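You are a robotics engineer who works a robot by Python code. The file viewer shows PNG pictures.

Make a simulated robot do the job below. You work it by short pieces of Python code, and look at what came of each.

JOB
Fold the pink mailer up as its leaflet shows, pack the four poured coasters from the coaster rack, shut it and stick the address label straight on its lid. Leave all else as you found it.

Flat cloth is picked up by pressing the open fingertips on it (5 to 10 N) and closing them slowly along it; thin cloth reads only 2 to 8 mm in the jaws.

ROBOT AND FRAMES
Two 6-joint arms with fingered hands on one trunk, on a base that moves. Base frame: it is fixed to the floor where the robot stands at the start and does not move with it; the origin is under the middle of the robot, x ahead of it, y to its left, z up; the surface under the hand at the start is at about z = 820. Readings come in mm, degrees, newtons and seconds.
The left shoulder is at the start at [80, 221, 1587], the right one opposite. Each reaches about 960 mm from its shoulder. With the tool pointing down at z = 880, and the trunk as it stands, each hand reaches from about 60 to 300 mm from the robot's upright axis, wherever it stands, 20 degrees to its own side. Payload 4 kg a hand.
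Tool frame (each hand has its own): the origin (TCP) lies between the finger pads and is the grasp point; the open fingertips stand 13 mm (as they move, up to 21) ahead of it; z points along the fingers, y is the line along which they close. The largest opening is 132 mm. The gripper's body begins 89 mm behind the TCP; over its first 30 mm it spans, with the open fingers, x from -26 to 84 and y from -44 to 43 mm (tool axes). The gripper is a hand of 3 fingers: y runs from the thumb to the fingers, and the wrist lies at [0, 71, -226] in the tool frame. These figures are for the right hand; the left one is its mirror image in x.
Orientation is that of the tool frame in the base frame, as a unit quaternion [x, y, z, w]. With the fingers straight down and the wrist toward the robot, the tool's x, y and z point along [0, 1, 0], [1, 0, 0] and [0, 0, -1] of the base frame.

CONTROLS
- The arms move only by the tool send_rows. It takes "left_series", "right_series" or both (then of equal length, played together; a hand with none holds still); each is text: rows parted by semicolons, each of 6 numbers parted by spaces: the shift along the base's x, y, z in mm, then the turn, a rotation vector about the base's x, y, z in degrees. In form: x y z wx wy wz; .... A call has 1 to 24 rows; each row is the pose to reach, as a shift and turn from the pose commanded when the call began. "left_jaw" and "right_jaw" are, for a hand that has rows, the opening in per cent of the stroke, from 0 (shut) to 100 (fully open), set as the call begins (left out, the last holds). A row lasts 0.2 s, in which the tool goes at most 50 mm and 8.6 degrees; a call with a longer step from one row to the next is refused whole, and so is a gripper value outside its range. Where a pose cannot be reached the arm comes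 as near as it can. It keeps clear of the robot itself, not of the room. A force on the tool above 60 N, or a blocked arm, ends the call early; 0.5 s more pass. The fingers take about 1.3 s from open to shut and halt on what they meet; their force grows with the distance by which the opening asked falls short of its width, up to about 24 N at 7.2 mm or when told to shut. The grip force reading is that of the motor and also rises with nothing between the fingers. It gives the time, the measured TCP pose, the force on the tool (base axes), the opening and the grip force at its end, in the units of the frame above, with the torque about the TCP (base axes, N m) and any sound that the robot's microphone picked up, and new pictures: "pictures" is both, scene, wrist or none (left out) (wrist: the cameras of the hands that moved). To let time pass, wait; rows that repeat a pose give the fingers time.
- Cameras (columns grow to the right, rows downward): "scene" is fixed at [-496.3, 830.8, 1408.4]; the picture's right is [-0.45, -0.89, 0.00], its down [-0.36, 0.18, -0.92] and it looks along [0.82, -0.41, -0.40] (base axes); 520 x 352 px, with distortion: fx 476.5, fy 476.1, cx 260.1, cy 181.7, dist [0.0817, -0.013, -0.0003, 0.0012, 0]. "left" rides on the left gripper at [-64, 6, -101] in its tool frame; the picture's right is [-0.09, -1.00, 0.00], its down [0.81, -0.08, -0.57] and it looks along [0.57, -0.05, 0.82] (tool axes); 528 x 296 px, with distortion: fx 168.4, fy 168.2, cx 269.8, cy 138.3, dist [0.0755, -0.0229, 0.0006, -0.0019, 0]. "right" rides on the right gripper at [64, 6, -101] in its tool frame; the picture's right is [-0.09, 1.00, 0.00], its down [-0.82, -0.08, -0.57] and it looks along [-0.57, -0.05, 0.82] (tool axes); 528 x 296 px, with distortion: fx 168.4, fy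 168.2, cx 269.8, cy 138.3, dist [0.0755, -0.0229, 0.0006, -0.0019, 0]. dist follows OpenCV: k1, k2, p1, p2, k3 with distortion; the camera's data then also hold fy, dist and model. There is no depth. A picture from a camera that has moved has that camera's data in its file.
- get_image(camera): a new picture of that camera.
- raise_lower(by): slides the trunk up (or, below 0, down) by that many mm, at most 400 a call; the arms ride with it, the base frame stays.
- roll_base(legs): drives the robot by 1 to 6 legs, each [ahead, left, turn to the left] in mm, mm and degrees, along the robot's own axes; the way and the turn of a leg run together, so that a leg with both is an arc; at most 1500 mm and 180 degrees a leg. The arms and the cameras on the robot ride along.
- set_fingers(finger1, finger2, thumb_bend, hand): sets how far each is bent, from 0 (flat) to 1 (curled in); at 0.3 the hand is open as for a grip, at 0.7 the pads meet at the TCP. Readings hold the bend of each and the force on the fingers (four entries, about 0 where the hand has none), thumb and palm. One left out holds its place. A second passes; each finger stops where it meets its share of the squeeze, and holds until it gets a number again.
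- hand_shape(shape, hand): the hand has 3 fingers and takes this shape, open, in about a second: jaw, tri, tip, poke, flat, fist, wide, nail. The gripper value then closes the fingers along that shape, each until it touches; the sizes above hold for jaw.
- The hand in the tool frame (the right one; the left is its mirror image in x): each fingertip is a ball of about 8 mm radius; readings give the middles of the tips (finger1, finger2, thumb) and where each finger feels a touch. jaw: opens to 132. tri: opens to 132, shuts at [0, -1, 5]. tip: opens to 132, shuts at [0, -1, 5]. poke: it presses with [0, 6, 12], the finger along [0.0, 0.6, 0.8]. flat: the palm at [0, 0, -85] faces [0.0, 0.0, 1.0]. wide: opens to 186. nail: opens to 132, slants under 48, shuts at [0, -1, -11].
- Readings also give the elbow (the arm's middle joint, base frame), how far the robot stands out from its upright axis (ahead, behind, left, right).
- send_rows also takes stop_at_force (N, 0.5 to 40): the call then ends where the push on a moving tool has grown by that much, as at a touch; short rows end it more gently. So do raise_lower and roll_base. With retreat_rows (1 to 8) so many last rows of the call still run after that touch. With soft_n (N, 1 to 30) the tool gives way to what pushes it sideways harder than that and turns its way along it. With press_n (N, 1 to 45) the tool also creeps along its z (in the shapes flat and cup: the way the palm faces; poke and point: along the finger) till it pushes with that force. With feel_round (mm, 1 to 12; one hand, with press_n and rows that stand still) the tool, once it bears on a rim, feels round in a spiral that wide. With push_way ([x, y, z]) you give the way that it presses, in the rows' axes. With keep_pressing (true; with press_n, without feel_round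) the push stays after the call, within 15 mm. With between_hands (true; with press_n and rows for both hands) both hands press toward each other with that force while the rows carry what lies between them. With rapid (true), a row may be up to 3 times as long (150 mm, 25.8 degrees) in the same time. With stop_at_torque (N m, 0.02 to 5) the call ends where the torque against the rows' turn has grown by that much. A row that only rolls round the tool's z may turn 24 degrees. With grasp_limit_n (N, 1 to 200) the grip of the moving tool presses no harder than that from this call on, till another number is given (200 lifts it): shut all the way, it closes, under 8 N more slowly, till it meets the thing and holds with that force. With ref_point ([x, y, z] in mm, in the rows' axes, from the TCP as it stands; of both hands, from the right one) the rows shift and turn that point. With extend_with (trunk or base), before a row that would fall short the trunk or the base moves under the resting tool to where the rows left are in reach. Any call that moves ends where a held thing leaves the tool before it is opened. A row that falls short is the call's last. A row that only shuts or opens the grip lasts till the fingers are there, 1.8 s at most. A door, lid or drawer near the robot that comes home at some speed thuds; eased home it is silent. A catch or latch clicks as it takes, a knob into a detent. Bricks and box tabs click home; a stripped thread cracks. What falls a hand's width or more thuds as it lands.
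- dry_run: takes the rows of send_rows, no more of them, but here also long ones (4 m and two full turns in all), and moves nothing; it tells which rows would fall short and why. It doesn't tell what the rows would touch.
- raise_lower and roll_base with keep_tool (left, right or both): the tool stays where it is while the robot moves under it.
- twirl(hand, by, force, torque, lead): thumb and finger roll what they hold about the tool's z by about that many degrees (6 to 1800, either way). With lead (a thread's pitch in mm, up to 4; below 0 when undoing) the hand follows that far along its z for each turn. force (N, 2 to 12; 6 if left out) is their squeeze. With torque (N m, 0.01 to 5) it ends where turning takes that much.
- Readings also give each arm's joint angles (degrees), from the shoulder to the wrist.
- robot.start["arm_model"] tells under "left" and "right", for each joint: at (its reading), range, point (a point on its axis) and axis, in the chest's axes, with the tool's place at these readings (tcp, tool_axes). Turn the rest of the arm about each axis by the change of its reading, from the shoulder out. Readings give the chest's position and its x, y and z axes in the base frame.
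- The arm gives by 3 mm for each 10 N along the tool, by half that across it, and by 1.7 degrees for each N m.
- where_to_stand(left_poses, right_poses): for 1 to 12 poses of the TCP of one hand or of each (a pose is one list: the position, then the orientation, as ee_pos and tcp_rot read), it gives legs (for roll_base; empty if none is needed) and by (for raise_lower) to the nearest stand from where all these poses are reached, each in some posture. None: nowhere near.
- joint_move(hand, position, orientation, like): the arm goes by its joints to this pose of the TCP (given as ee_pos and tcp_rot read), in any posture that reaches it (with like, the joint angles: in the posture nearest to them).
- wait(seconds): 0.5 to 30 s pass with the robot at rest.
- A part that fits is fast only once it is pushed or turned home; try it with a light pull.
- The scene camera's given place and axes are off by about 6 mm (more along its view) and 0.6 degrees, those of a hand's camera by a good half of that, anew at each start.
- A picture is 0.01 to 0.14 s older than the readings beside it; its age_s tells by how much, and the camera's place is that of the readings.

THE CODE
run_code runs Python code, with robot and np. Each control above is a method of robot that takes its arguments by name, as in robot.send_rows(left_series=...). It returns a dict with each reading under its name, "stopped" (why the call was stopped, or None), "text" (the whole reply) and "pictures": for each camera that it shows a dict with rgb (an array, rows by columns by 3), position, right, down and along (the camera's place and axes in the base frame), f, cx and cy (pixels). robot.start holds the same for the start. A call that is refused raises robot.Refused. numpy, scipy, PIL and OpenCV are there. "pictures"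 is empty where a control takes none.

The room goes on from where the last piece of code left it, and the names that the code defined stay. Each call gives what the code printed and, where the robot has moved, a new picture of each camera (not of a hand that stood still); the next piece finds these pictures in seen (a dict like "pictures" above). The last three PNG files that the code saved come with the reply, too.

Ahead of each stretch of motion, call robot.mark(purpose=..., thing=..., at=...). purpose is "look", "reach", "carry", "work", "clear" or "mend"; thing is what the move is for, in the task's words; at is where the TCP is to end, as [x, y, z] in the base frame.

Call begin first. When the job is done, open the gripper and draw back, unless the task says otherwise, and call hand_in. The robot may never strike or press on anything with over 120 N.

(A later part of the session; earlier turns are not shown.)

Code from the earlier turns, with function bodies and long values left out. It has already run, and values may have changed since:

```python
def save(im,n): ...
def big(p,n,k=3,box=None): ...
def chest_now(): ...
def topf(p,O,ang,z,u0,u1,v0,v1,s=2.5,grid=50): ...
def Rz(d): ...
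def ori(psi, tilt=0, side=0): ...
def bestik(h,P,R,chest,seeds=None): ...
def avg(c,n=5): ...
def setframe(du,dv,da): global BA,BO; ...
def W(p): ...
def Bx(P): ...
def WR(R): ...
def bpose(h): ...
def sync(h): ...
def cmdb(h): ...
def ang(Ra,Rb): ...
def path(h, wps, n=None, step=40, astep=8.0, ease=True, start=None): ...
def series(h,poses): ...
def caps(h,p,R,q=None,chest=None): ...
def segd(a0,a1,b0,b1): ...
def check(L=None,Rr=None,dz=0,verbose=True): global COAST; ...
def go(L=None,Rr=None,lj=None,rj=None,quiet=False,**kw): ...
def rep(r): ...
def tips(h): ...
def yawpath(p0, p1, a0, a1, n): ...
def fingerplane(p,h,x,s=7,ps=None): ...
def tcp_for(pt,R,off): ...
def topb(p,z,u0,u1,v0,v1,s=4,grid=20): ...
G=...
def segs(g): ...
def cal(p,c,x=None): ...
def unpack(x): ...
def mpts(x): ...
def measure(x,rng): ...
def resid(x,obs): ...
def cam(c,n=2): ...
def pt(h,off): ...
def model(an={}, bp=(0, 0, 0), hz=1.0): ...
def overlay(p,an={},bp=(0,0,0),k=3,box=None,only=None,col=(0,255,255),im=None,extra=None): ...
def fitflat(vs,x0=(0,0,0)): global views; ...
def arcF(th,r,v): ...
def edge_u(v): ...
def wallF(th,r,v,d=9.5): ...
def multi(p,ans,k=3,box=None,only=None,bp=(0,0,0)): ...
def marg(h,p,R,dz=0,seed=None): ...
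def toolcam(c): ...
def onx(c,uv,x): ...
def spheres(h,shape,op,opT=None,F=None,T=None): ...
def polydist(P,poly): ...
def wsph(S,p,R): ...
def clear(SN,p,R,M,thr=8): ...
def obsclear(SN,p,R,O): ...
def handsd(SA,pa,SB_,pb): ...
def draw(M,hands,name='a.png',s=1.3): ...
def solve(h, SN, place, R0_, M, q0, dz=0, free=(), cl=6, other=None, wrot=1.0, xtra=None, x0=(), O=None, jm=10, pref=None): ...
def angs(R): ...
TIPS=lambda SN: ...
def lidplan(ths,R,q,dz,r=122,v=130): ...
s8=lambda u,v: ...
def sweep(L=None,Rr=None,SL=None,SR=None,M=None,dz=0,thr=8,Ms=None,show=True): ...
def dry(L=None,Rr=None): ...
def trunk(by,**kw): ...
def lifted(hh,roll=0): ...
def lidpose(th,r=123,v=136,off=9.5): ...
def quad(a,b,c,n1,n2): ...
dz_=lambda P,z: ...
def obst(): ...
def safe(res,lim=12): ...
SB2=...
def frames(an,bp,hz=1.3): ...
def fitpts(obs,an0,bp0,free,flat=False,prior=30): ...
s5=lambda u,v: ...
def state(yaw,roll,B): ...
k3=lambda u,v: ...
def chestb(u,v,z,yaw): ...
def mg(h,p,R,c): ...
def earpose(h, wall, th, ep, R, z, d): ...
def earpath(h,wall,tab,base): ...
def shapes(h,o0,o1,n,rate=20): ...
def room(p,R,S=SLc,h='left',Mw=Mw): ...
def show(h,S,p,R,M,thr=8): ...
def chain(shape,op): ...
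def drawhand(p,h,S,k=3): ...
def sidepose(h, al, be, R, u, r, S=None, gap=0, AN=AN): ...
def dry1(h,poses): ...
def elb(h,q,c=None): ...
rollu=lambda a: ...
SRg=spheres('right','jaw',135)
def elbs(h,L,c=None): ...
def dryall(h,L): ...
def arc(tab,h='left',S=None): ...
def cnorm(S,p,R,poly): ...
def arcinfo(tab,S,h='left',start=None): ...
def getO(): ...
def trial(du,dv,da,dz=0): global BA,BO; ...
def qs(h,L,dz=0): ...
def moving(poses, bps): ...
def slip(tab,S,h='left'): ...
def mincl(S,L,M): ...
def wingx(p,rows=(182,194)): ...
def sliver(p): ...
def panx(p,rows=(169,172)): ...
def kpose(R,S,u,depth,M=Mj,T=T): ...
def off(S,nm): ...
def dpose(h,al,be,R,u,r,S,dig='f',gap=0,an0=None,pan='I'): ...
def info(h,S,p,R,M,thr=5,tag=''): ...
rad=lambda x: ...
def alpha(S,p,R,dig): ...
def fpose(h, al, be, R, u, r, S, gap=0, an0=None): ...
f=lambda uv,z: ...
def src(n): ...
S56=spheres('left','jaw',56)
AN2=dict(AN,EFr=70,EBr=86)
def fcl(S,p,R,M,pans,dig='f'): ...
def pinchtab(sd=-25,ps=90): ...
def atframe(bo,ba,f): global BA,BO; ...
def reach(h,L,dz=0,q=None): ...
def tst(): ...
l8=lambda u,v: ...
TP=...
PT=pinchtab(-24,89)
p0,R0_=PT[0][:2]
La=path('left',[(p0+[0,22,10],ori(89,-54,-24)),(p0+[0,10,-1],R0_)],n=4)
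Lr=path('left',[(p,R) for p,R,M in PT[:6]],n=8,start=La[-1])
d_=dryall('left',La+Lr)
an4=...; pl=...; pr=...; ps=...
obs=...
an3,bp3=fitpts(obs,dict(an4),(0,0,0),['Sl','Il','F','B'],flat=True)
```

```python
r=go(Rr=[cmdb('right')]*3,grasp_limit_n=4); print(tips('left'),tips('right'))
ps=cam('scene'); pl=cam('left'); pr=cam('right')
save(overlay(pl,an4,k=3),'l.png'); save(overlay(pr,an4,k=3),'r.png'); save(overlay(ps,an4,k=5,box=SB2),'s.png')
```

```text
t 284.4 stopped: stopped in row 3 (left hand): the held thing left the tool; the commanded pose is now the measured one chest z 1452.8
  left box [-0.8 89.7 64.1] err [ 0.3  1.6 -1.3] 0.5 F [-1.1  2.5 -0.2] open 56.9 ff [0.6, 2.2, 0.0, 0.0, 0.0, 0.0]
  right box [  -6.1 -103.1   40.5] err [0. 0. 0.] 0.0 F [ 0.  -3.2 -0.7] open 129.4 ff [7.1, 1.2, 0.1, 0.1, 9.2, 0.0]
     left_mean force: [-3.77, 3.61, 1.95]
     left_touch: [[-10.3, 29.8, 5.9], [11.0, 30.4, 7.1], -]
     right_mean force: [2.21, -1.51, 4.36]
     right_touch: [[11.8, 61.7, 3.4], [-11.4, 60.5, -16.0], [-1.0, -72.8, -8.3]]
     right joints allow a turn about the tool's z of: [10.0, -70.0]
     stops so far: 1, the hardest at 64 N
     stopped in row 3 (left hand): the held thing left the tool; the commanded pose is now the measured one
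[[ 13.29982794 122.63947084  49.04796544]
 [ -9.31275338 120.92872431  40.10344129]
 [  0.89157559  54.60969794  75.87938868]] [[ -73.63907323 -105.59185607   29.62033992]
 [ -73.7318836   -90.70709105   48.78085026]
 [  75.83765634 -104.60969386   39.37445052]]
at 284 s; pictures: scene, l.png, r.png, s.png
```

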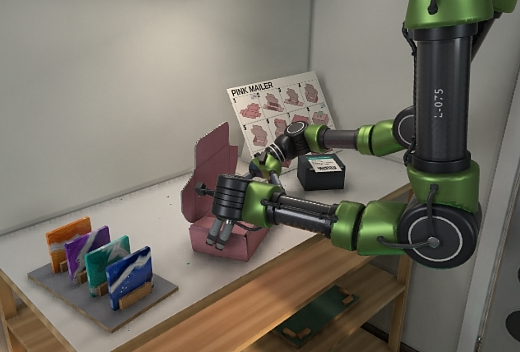

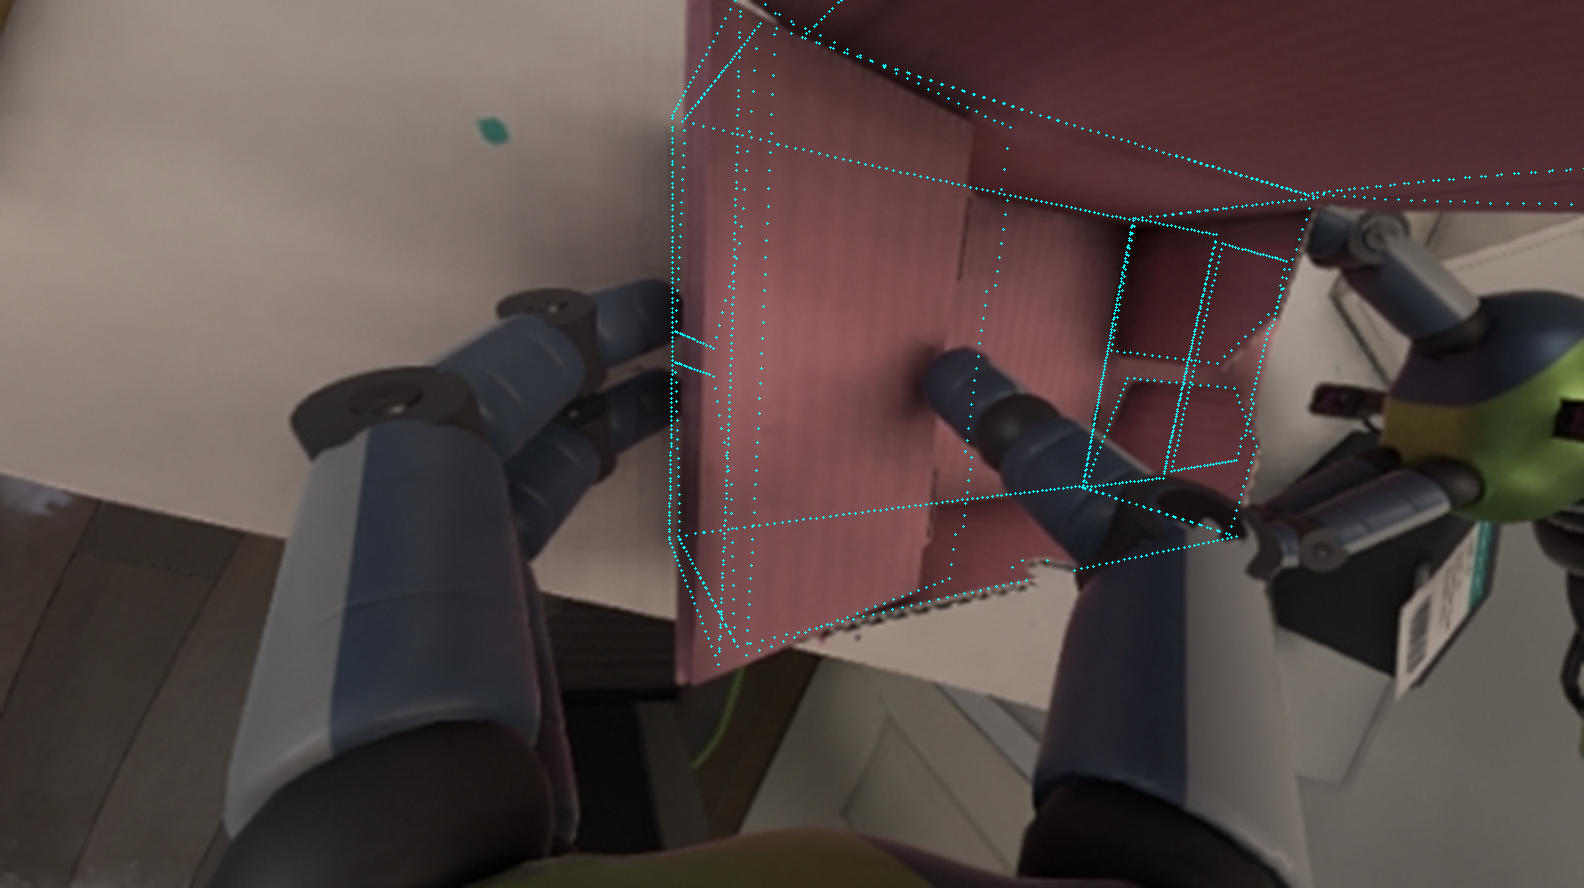

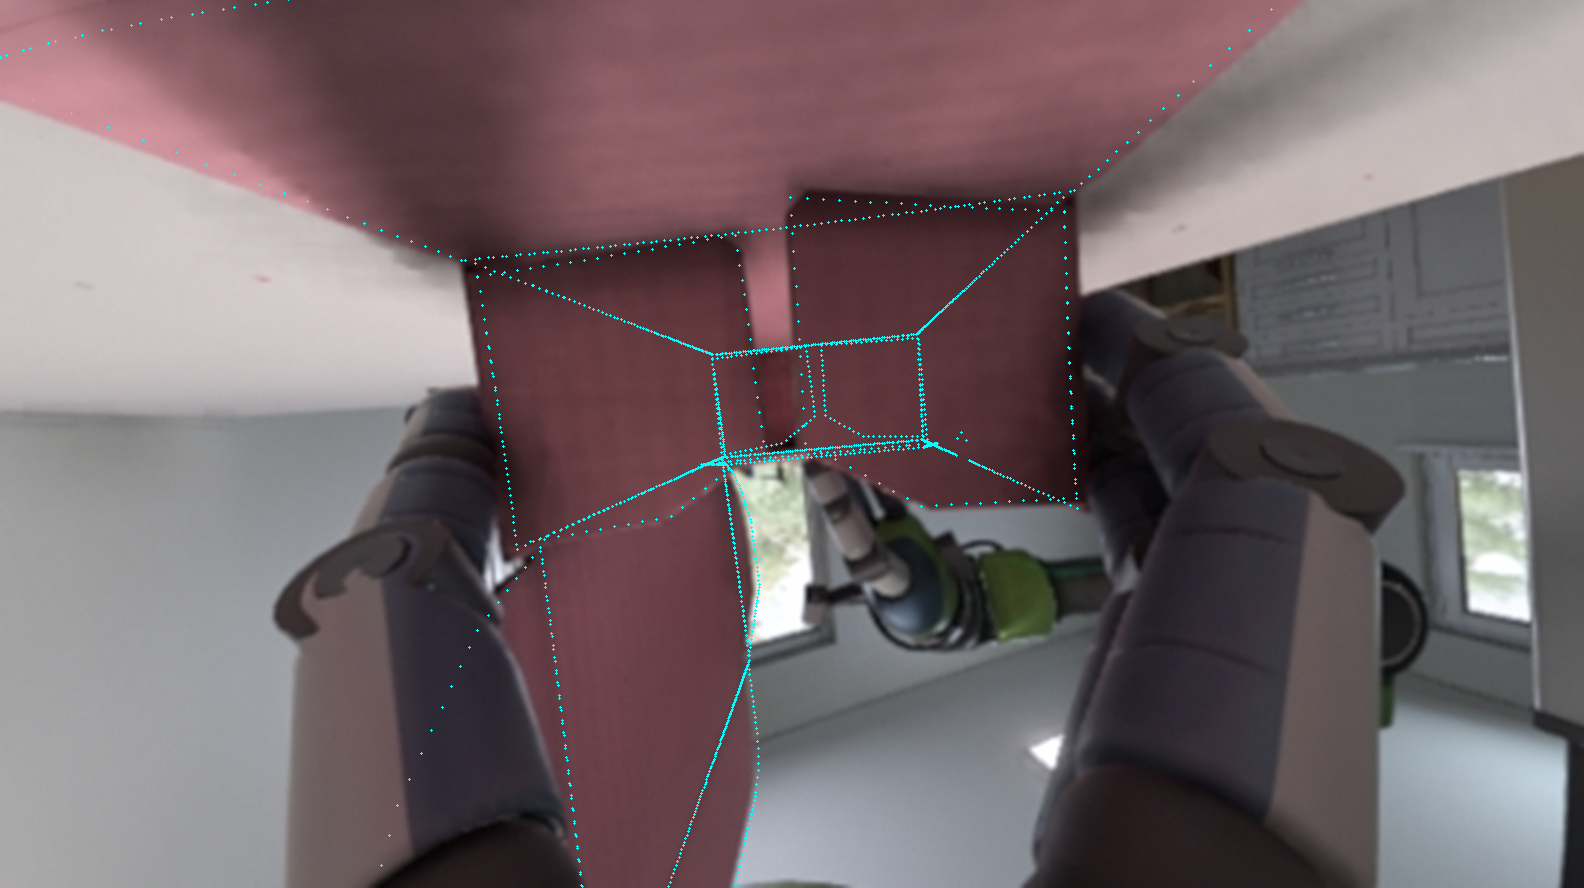

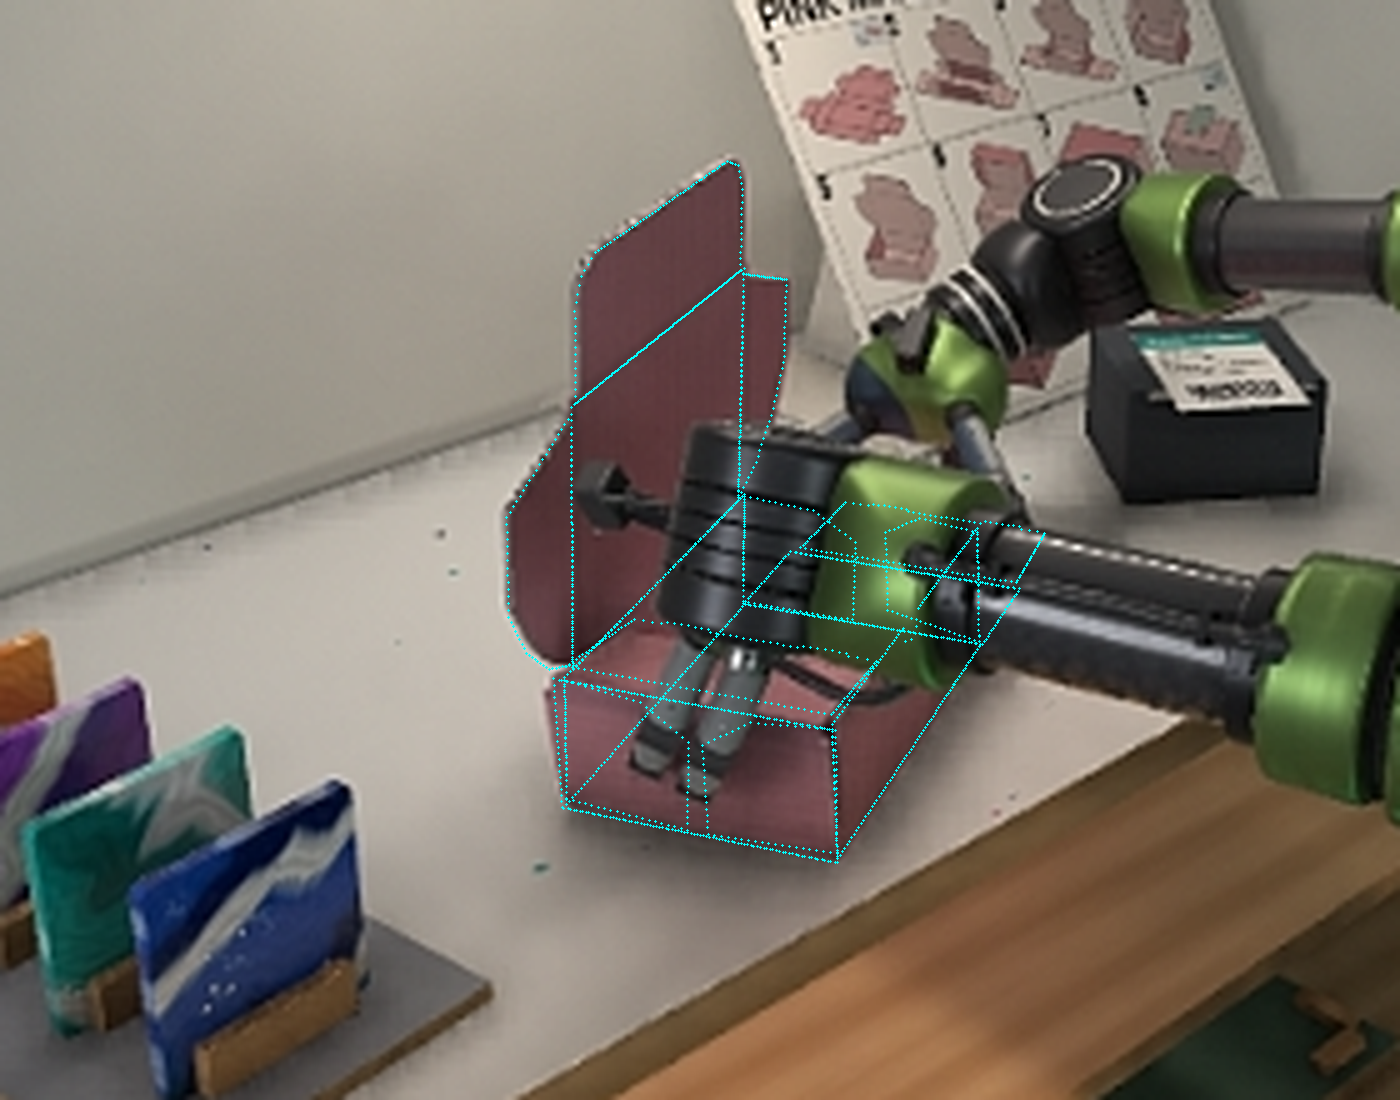

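```python
sync('left'); sync('right')
obs=[(pl,k3(680,685),'Sl',-67.5,G['s1']),(pl,k3(918,590),'Il',-61,G['so']),(pl,k3(974,122),'Il',61,G['so']),(ps,s5(547,693),'Sl',67.5,G['s1']),(ps,s5(827,738),'Sl',-67.5,G['s1']),
     (ps,s5(839,858),'base',-67.5,108.2),(ps,s5(566,804),'base',67.5,108.2),(pl,k3(1134,226),'base',65.3,-104),(pl,k3(1310,210),'B',133.7,-105),
     (pr,k3(462,262),'base',67.5,-106),(pr,k3(1078,192),'base',-67.5,-106),(pr,k3(510,560),'B',133.7,-106)]
an3,bp3=fitpts(obs,dict(an4),(0,0,0),['Sl','Il','F','B'],flat=True)
setframe(0,-2.5,0.3); O=getO()
TP2=[(89,104,-24,51),(90,114,-22,50),(90,126,-18,49),(90,140,-12,49),(90,152,-4,50)]
PT2=[dpose('left',al,be,ori(89,tl,-24),0,r_,S56,dig='t',an0=AN2) for al,be,tl,r_ in TP2]
ex=[-2.5,-2.5,-1,0,0]
wp=[(p+[0,e,0],R) for (p,R,M),e in zip(PT2,ex)]
for p,R in wp: print(np.round(p,1),[np.round(p+R@off(S56,k)).tolist() for k in('f1tip','f2tip','thtip')])
L1=path('left',wp[:1],n=2)+path('left',wp[1:3],n=4,start=wp[0])
d_=dryall('left',L1); print(d_)
if d_.startswith('every'):
    robot.mark(purpose='work',thing='pink mailer left inner wall',at=W(L1[-1][0]).tolist())
    r=go(L1); print(tips('left'))
    ps=cam('scene'); pl=cam('left'); pr=cam('right'); an4=dict(AN2,Sl=90,Il=126)
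    save(overlay(pl,an4,k=3),'l.png'); save(overlay(pr,an4,k=3),'r.png'); save(overlay(ps,an4,k=5,box=SB2),'s.png')
```

```text
bp [-1.1 -3.   0.4] {'F': 92.0, 'B': 93.1, 'EFl': 88, 'EBl': 88, 'EFr': 70, 'EBr': 86, 'L': 0.6, 'Sl': 78.3, 'Il': 108.8} err [2.5 1.4 1.2 0.2 1.5 0.9 0.4 1.5 4.1 0.4 1.1 2.6]
[-1.  84.3 59.6] [[13.0, 117.0, 45.0], [-9.0, 114.0, 36.0], [0.0, 50.0, 71.0]]
[-1.  85.5 50.8] [[13.0, 119.0, 38.0], [-9.0, 115.0, 29.0], [0.0, 51.0, 61.0]]
[-1.  91.7 43.3] [[13.0, 126.0, 32.0], [-9.0, 123.0, 23.0], [0.0, 56.0, 51.0]]
[-1.  99.3 36.2] [[13.0, 134.0, 29.0], [-9.0, 133.0, 19.0], [0.0, 63.0, 40.0]]
[ -1.  106.3  32.4] [[13.0, 142.0, 30.0], [-9.0, 142.0, 20.0], [0.0, 70.0, 31.0]]
every row is in reach
t 286.3 stopped: None chest z 1453.0
  left box [-1.7 90.2 44.2] err [-0.6 -1.5  0.9] 0.4 F [-0.6  1.   1.9] open 54.8 ff [0.1, 0.8, 0.0, 0.0, 1.7, 0.0]
  right box [  -6.9 -100.4   40.6] err [-0.2  0.2  0.1] 0.1 F [ 0.9 -2.5  0.3] open 127.0 ff [7.0, 1.7, 0.0, 0.0, 9.3, 0.0]
     left_touch: [-, [12.4, 25.6, 6.5], [1.4, -32.3, 10.0]]
     right_touch: [[12.0, 61.2, 4.0], [-13.4, 60.9, -15.5], [-1.1, -72.3, -7.4]]
     left joints allow a turn about the tool's z of: [280.0, -50.0]
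     stops so far: 1, the hardest at 64 N
[[ 11.77467818 124.12991993  33.4052956 ]
 [ -9.35597432 117.92632099  25.70978489]
 [ -1.22592763  52.98316959  52.8409372 ]]
at 286 s; pictures: scene, left, l.png, r.png, s.png
```

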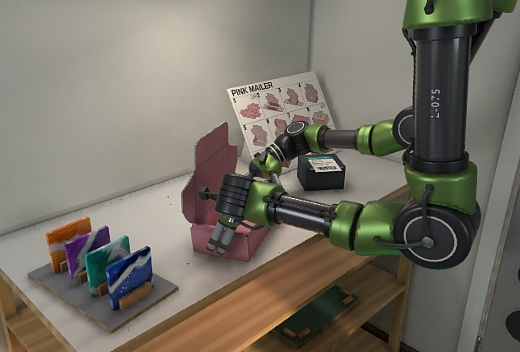

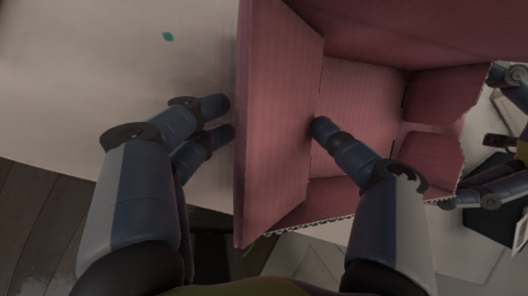

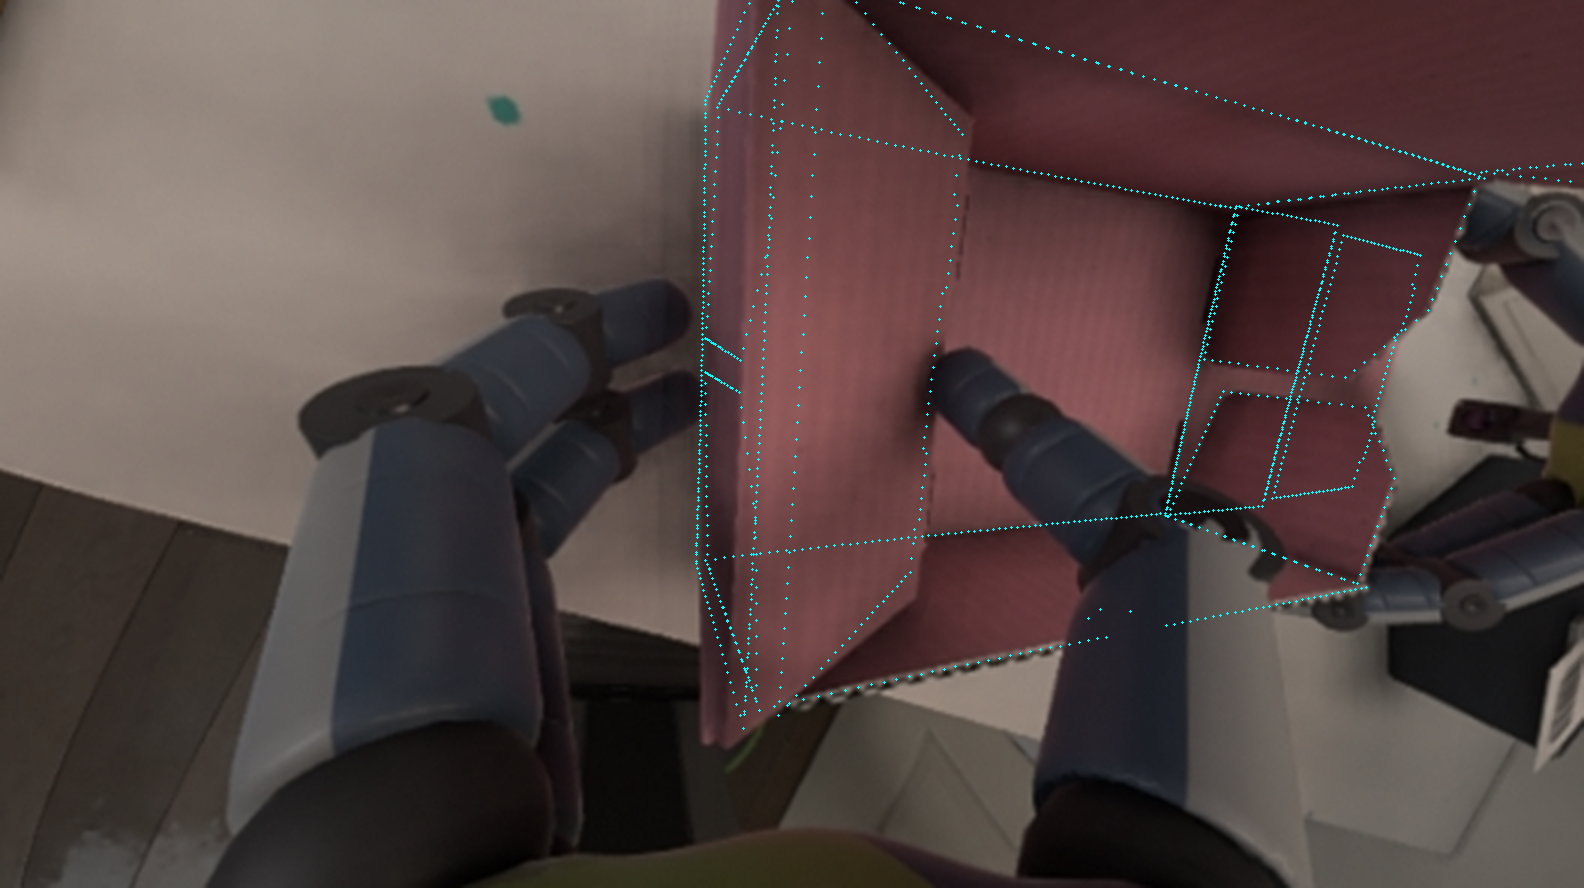

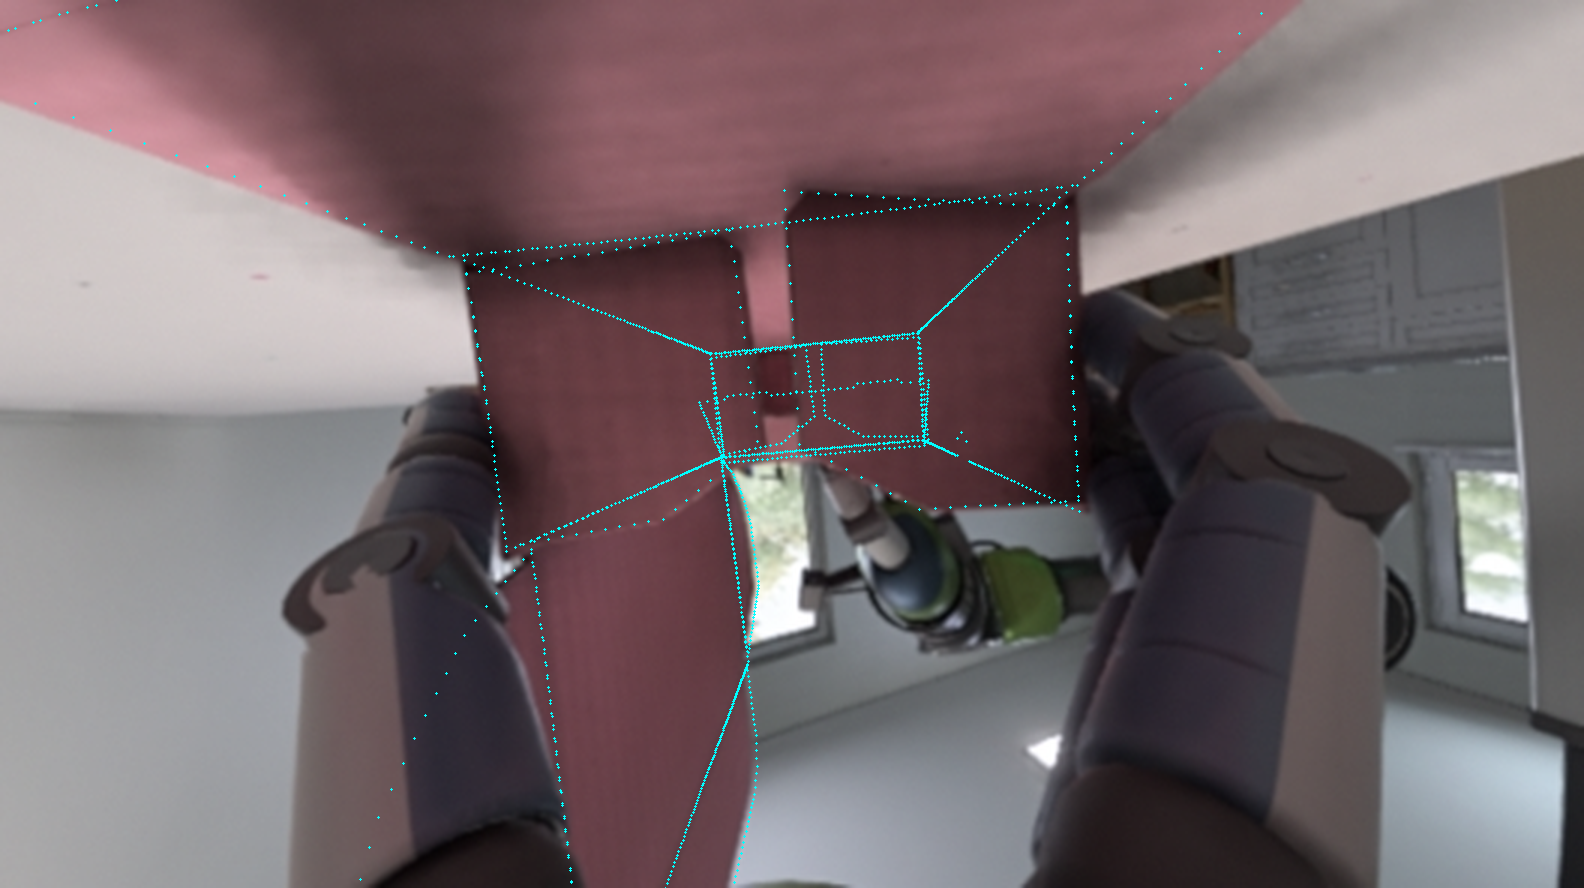

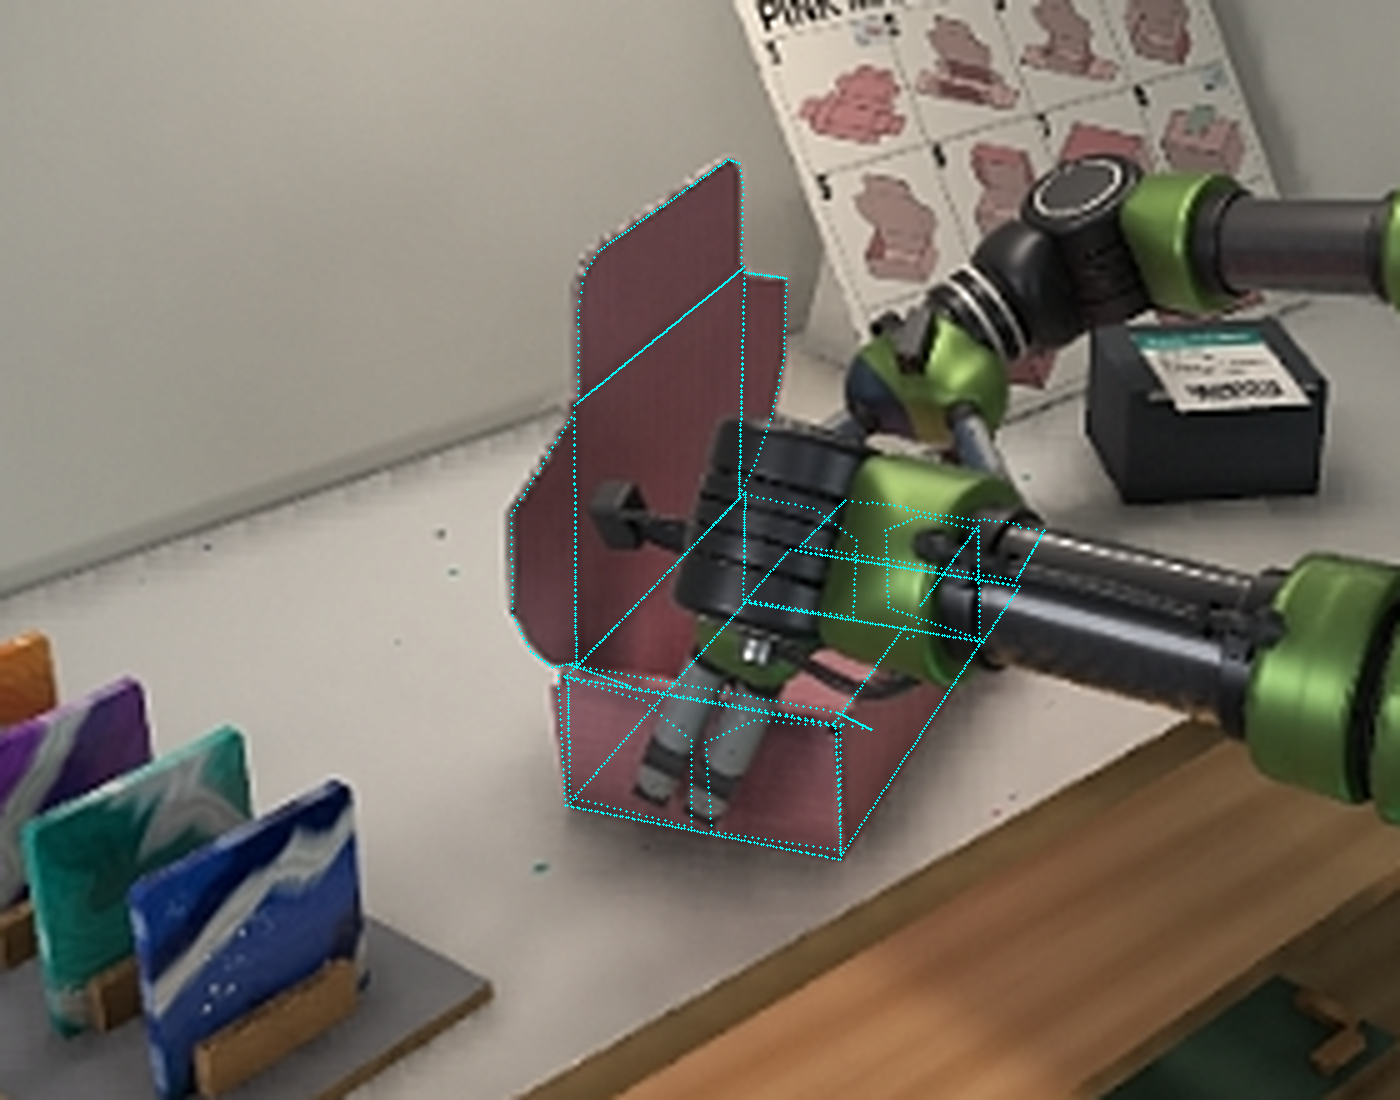

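```python
def pinchpose(h,op,th,tl,ps_=89,sd=-24,u=0):
    S=spheres(h,'jaw',op); R=ori(ps_,tl,sd); p=tcp_for(np.array([u,th[0],th[1]]),R,off(S,'thtip')); return p,R,S
steps=[(44,(64,44),-19),(32,(73,34),-11),(20,(83,27),-5)]
for op,th,tl in steps:
    p,R,S=pinchpose('left',op,th,tl); print(op,np.round(p,1),[np.round(p+R@off(S,k)).tolist() for k in('f1tip','f2tip','thtip')])
robot.mark(purpose='work',thing='pink mailer left inner wall',at=W(p).tolist())
for op,th,tl in steps:
    p,R,S=pinchpose('left',op,th,tl)
    r=go(path('left',[(p,R)],n=2),lj=op/1.32); print(np.round(tips('left'),1).tolist())
    if r['stopped'] or np.linalg.norm(r['left_force'])>9: break
ps=cam('scene'); pl=cam('left'); pr=cam('right'); an4=dict(AN2,Sl=90,Il=168)
save(overlay(pl,an4,k=3),'l.png'); save(overlay(pr,an4,k=3),'r.png'); save(overlay(ps,an4,k=5,box=SB2),'s.png')
```

```text
44 [-1.1 93.6 37.7] [[12.0, 122.0, 28.0], [-10.0, 119.0, 19.0], [0.0, 64.0, 44.0]]
32 [-1.2 97.3 33. ] [[12.0, 121.0, 29.0], [-10.0, 119.0, 19.0], [0.0, 73.0, 34.0]]
20 [ -1.3 101.3  29.1] [[12.0, 119.0, 28.0], [-10.0, 119.0, 18.0], [0.0, 83.0, 27.0]]
t 287.3 stopped: None chest z 1452.3
  left box [-0.3 91.1 40. ] err [ 0.8 -2.5  2.3] 0.4 F [-0.3 -1.3  4.7] open 51.4 ff [0.2, 1.7, 0.0, 0.1, 6.1, 0.0]
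  right box [  -6.9 -100.2   39.7] err [-0.2  0.3 -0.8] 0.3 F [ 0.8 -0.6  0.3] open 126.9 ff [7.1, 1.7, 0.1, 0.0, 9.1, 0.0]
     left_touch: [-, [11.8, 25.6, 5.8], [2.6, -32.1, 7.4]]
     right_touch: [[11.9, 60.5, 3.9], [-13.4, 60.3, -15.8], [-1.6, -71.6, -6.9]]
     left joints allow a turn about the tool's z of: [280.0, -50.0]
     stops so far: 1, the hardest at 64 N
[[13.1, 120.1, 29.9], [-8.9, 116.9, 20.4], [0.8, 54.5, 48.7]]
t 288.6 stopped: stopped in row 2 (left hand): the held thing left the tool; the commanded pose is now the measured one chest z 1452.1
  left box [-1.1 93.  41.4] err [0. 0. 0.] 0.0 F [-0.8 -3.4  5.7] open 50.1 ff [0.0, 0.6, 0.0, 0.0, 6.4, 0.0]
  right box [ -6.6 -99.9  39.5] err [ 0.1  0.6 -1. ] 0.3 F [1.8 0.  2.3] open 126.8 ff [7.2, 2.0, 0.0, 0.0, 8.6, 0.0]
     left_touch: [-, [12.1, 21.4, 6.1], [1.5, -31.8, 7.1]]
     right_touch: [[10.4, 60.7, 3.9], [-12.3, 60.7, -16.2], [-1.2, -72.0, -7.2]]
     left joints allow a turn about the tool's z of: [280.0, -50.0]
     stops so far: 1, the hardest at 64 N
     stopped in row 2 (left hand): the held thing left the tool; the commanded pose is now the measured one
[[12.1, 123.0, 35.2], [-9.6, 118.6, 25.9], [0.1, 55.7, 46.1]]
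at 289 s; pictures: scene, left, l.png, r.png, s.png
```

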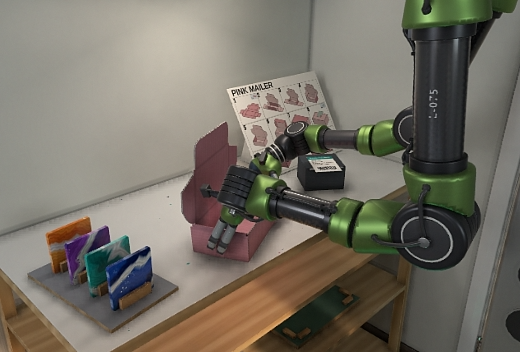

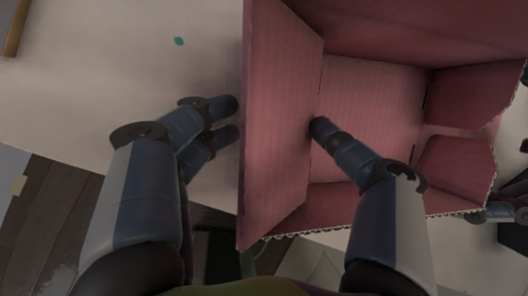

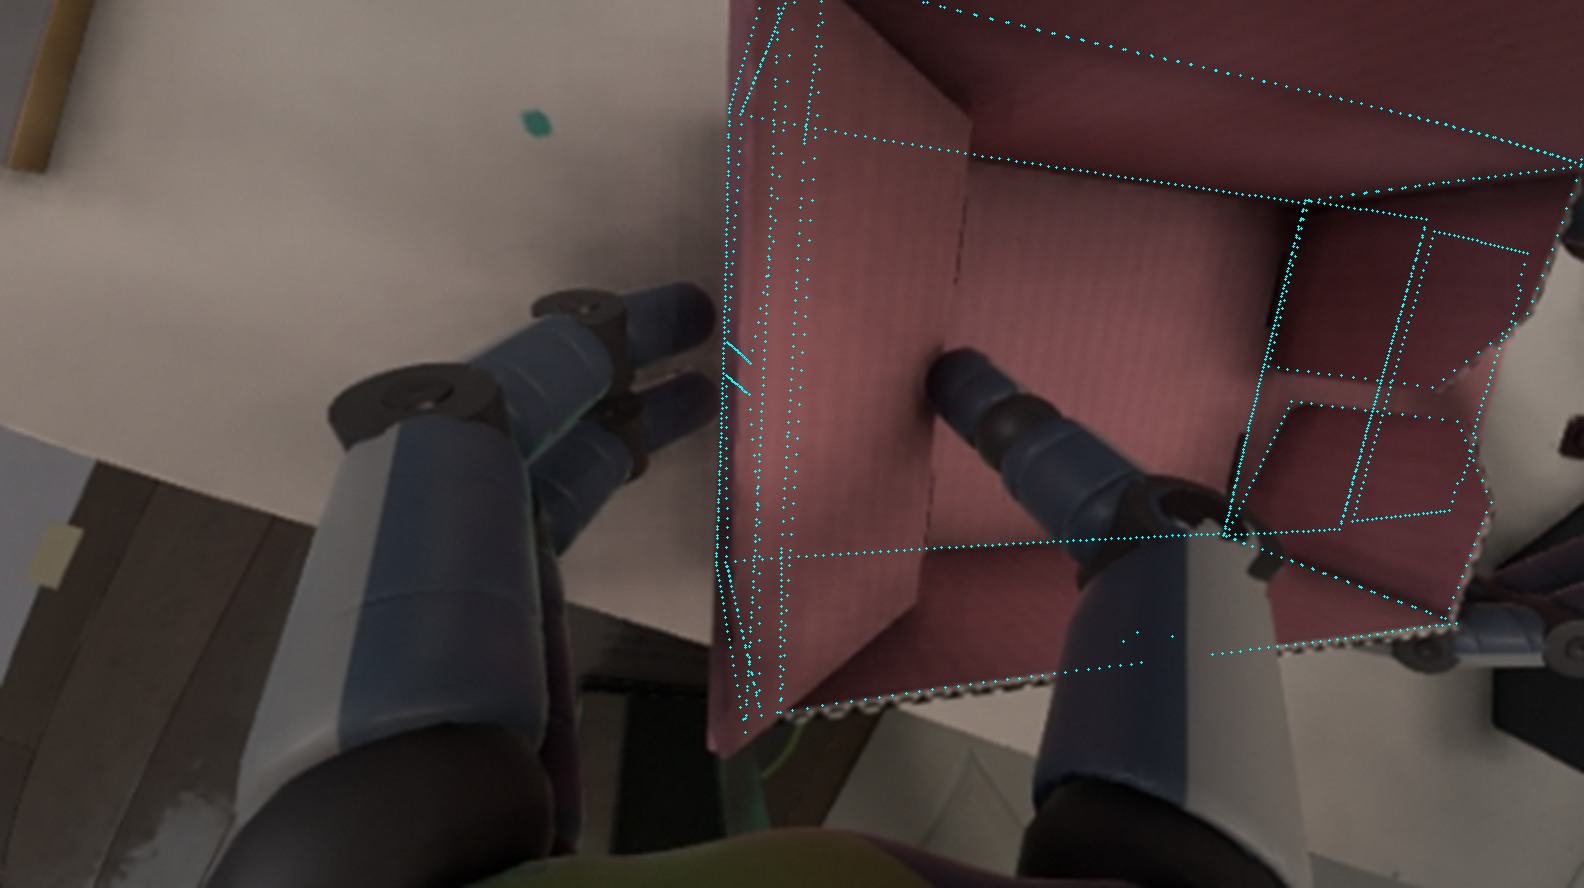

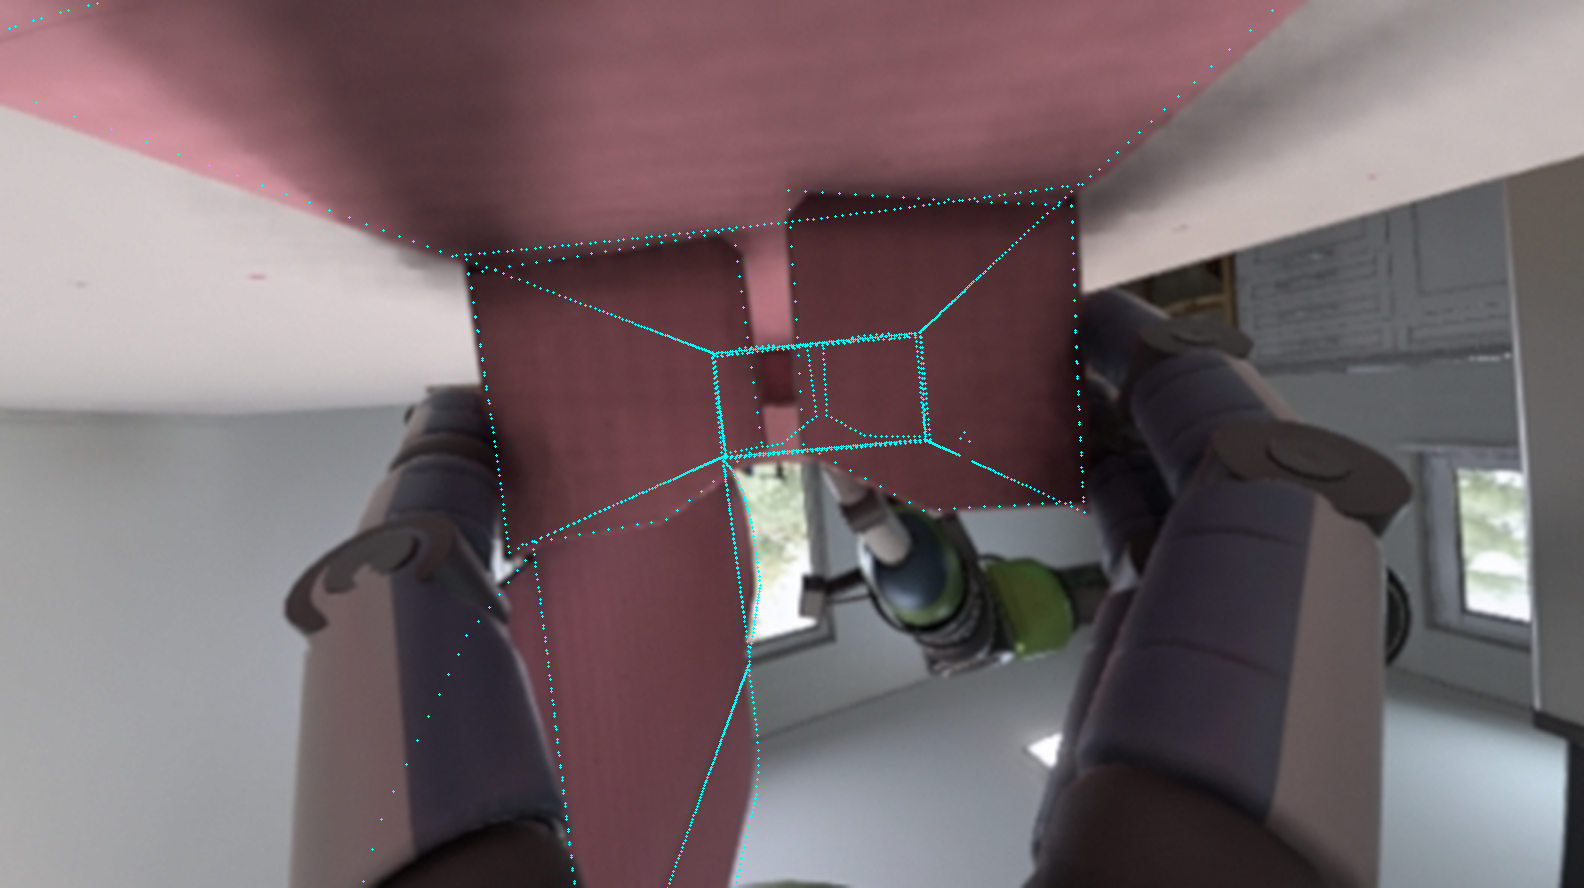

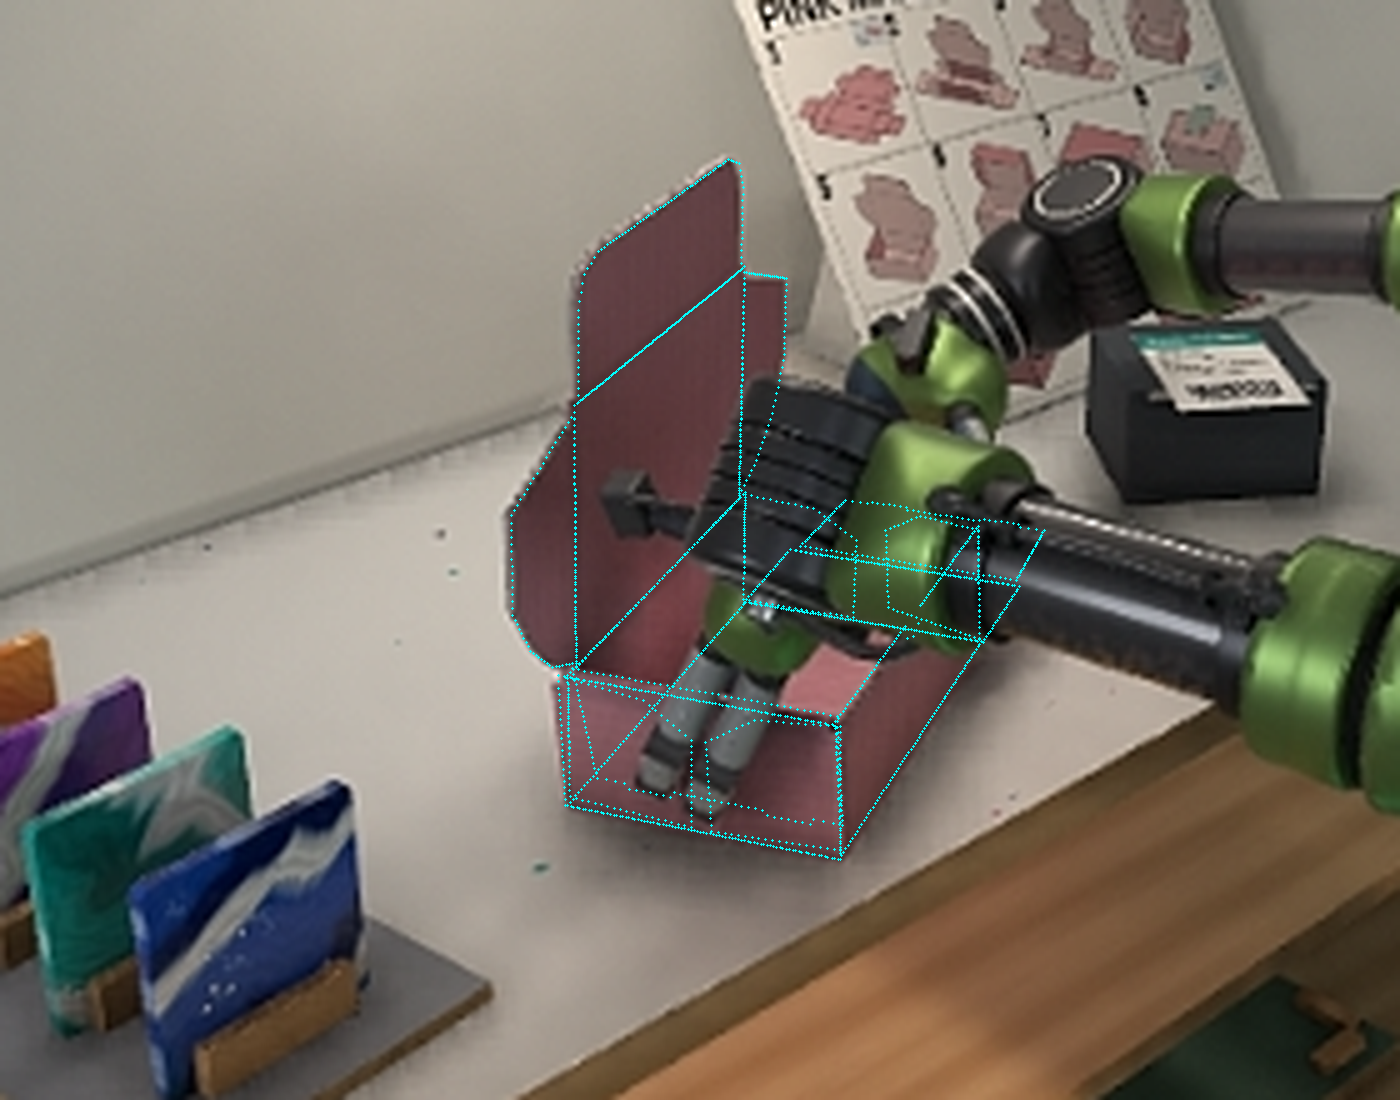

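```python
sync('left'); sync('right')
robot.mark(purpose='mend',thing='pink mailer left side wall',at=W([0,82,58]).tolist())
p,R,S=pinchpose('left',54,(54.5,48),4); print(np.round(p,1),[np.round(p+R@off(S,k)).tolist() for k in('f1tip','f2tip','thtip')])
L1=path('left',[(p,R)],n=3); print(dryall('left',L1))
r=go(L1,lj=54/1.32); print(np.round(tips('left'),1).tolist())
pl=cam('left'); save(overlay(pl,dict(AN2,Sl=82,Il=130),k=3),'l0.png')
if not r['stopped']:
    p,R,S=pinchpose('left',48,(47.5,56),-2); print(np.round(p,1),[np.round(p+R@off(S,k)).tolist() for k in('f1tip','f2tip','thtip')])
    r=go(path('left',[(p,R)],n=3),lj=48/1.32); print(np.round(tips('left'),1).tolist())
ps=cam('scene'); pl=cam('left'); pr=cam('right'); an4=dict(AN2,Sl=90,Il=116)
save(overlay(pl,an4,k=3),'l.png'); save(overlay(ps,an4,k=5,box=SB2),'s.png')
```

```text
[-1.  89.2 54.1] [[13.0, 124.0, 57.0], [-9.0, 125.0, 47.0], [0.0, 54.0, 48.0]]
every row is in reach
t 289.7 stopped: None chest z 1452.2
  left box [-0.5 91.5 52.8] err [ 0.5  2.3 -1.3] 0.4 F [-0.3 -0.   1.5] open 54.2 ff [0.3, 0.0, 0.0, 0.0, 2.0, 0.1]
  right box [ -6.6 -99.8  39.6] err [-0.   0.1  0.1] 0.2 F [ 1.4 -0.9  1.8] open 126.8 ff [7.1, 2.0, 0.1, 0.0, 8.9, 0.0]
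     left_touch: [-, -, [2.6, -34.0, 9.1]]
     right_touch: [[11.4, 61.2, 4.1], [-13.7, 60.7, -16.3], [-1.3, -72.0, -6.7]]
     left joints allow a turn about the tool's z of: [80.0, -50.0]
     stops so far: 1, the hardest at 64 N
[[12.0, 124.3, 56.0], [-9.2, 123.7, 46.0], [0.4, 53.7, 46.4]]
[-1.1 79.6 58.5] [[12.0, 111.0, 58.0], [-9.0, 111.0, 48.0], [0.0, 48.0, 56.0]]
t 291.4 stopped: stopped in row 3 (left hand): the held thing left the tool; the commanded pose is now the measured one chest z 1453.2
  left box [-0.8 83.9 56.3] err [0. 0. 0.] 0.0 F [0.4 3.  0.2] open 50.4 ff [1.8, 1.1, 0.1, 0.0, 0.0, 0.1]
  right box [  -7.1 -102.7   41. ] err [-0.4 -2.8  1.5] 0.2 F [-0.  -3.3  0.6] open 126.7 ff [7.2, 2.1, 0.0, 0.1, 8.5, 0.1]
     left_touch: [[-11.6, 27.7, 5.3], [11.1, 27.0, 5.8], -]
     right_touch: [[11.7, 62.1, 4.5], [-11.5, 60.3, -16.2], [-1.0, -72.8, -7.4]]
     left joints allow a turn about the tool's z of: [90.0, -50.0]
     stops so far: 1, the hardest at 64 N
     stopped in row 3 (left hand): the held thing left the tool; the commanded pose is now the measured one
[[12.8, 117.6, 55.2], [-9.0, 117.5, 46.5], [0.6, 49.9, 52.9]]
at 291 s; pictures: scene, left, l0.png, l.png, s.png
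```

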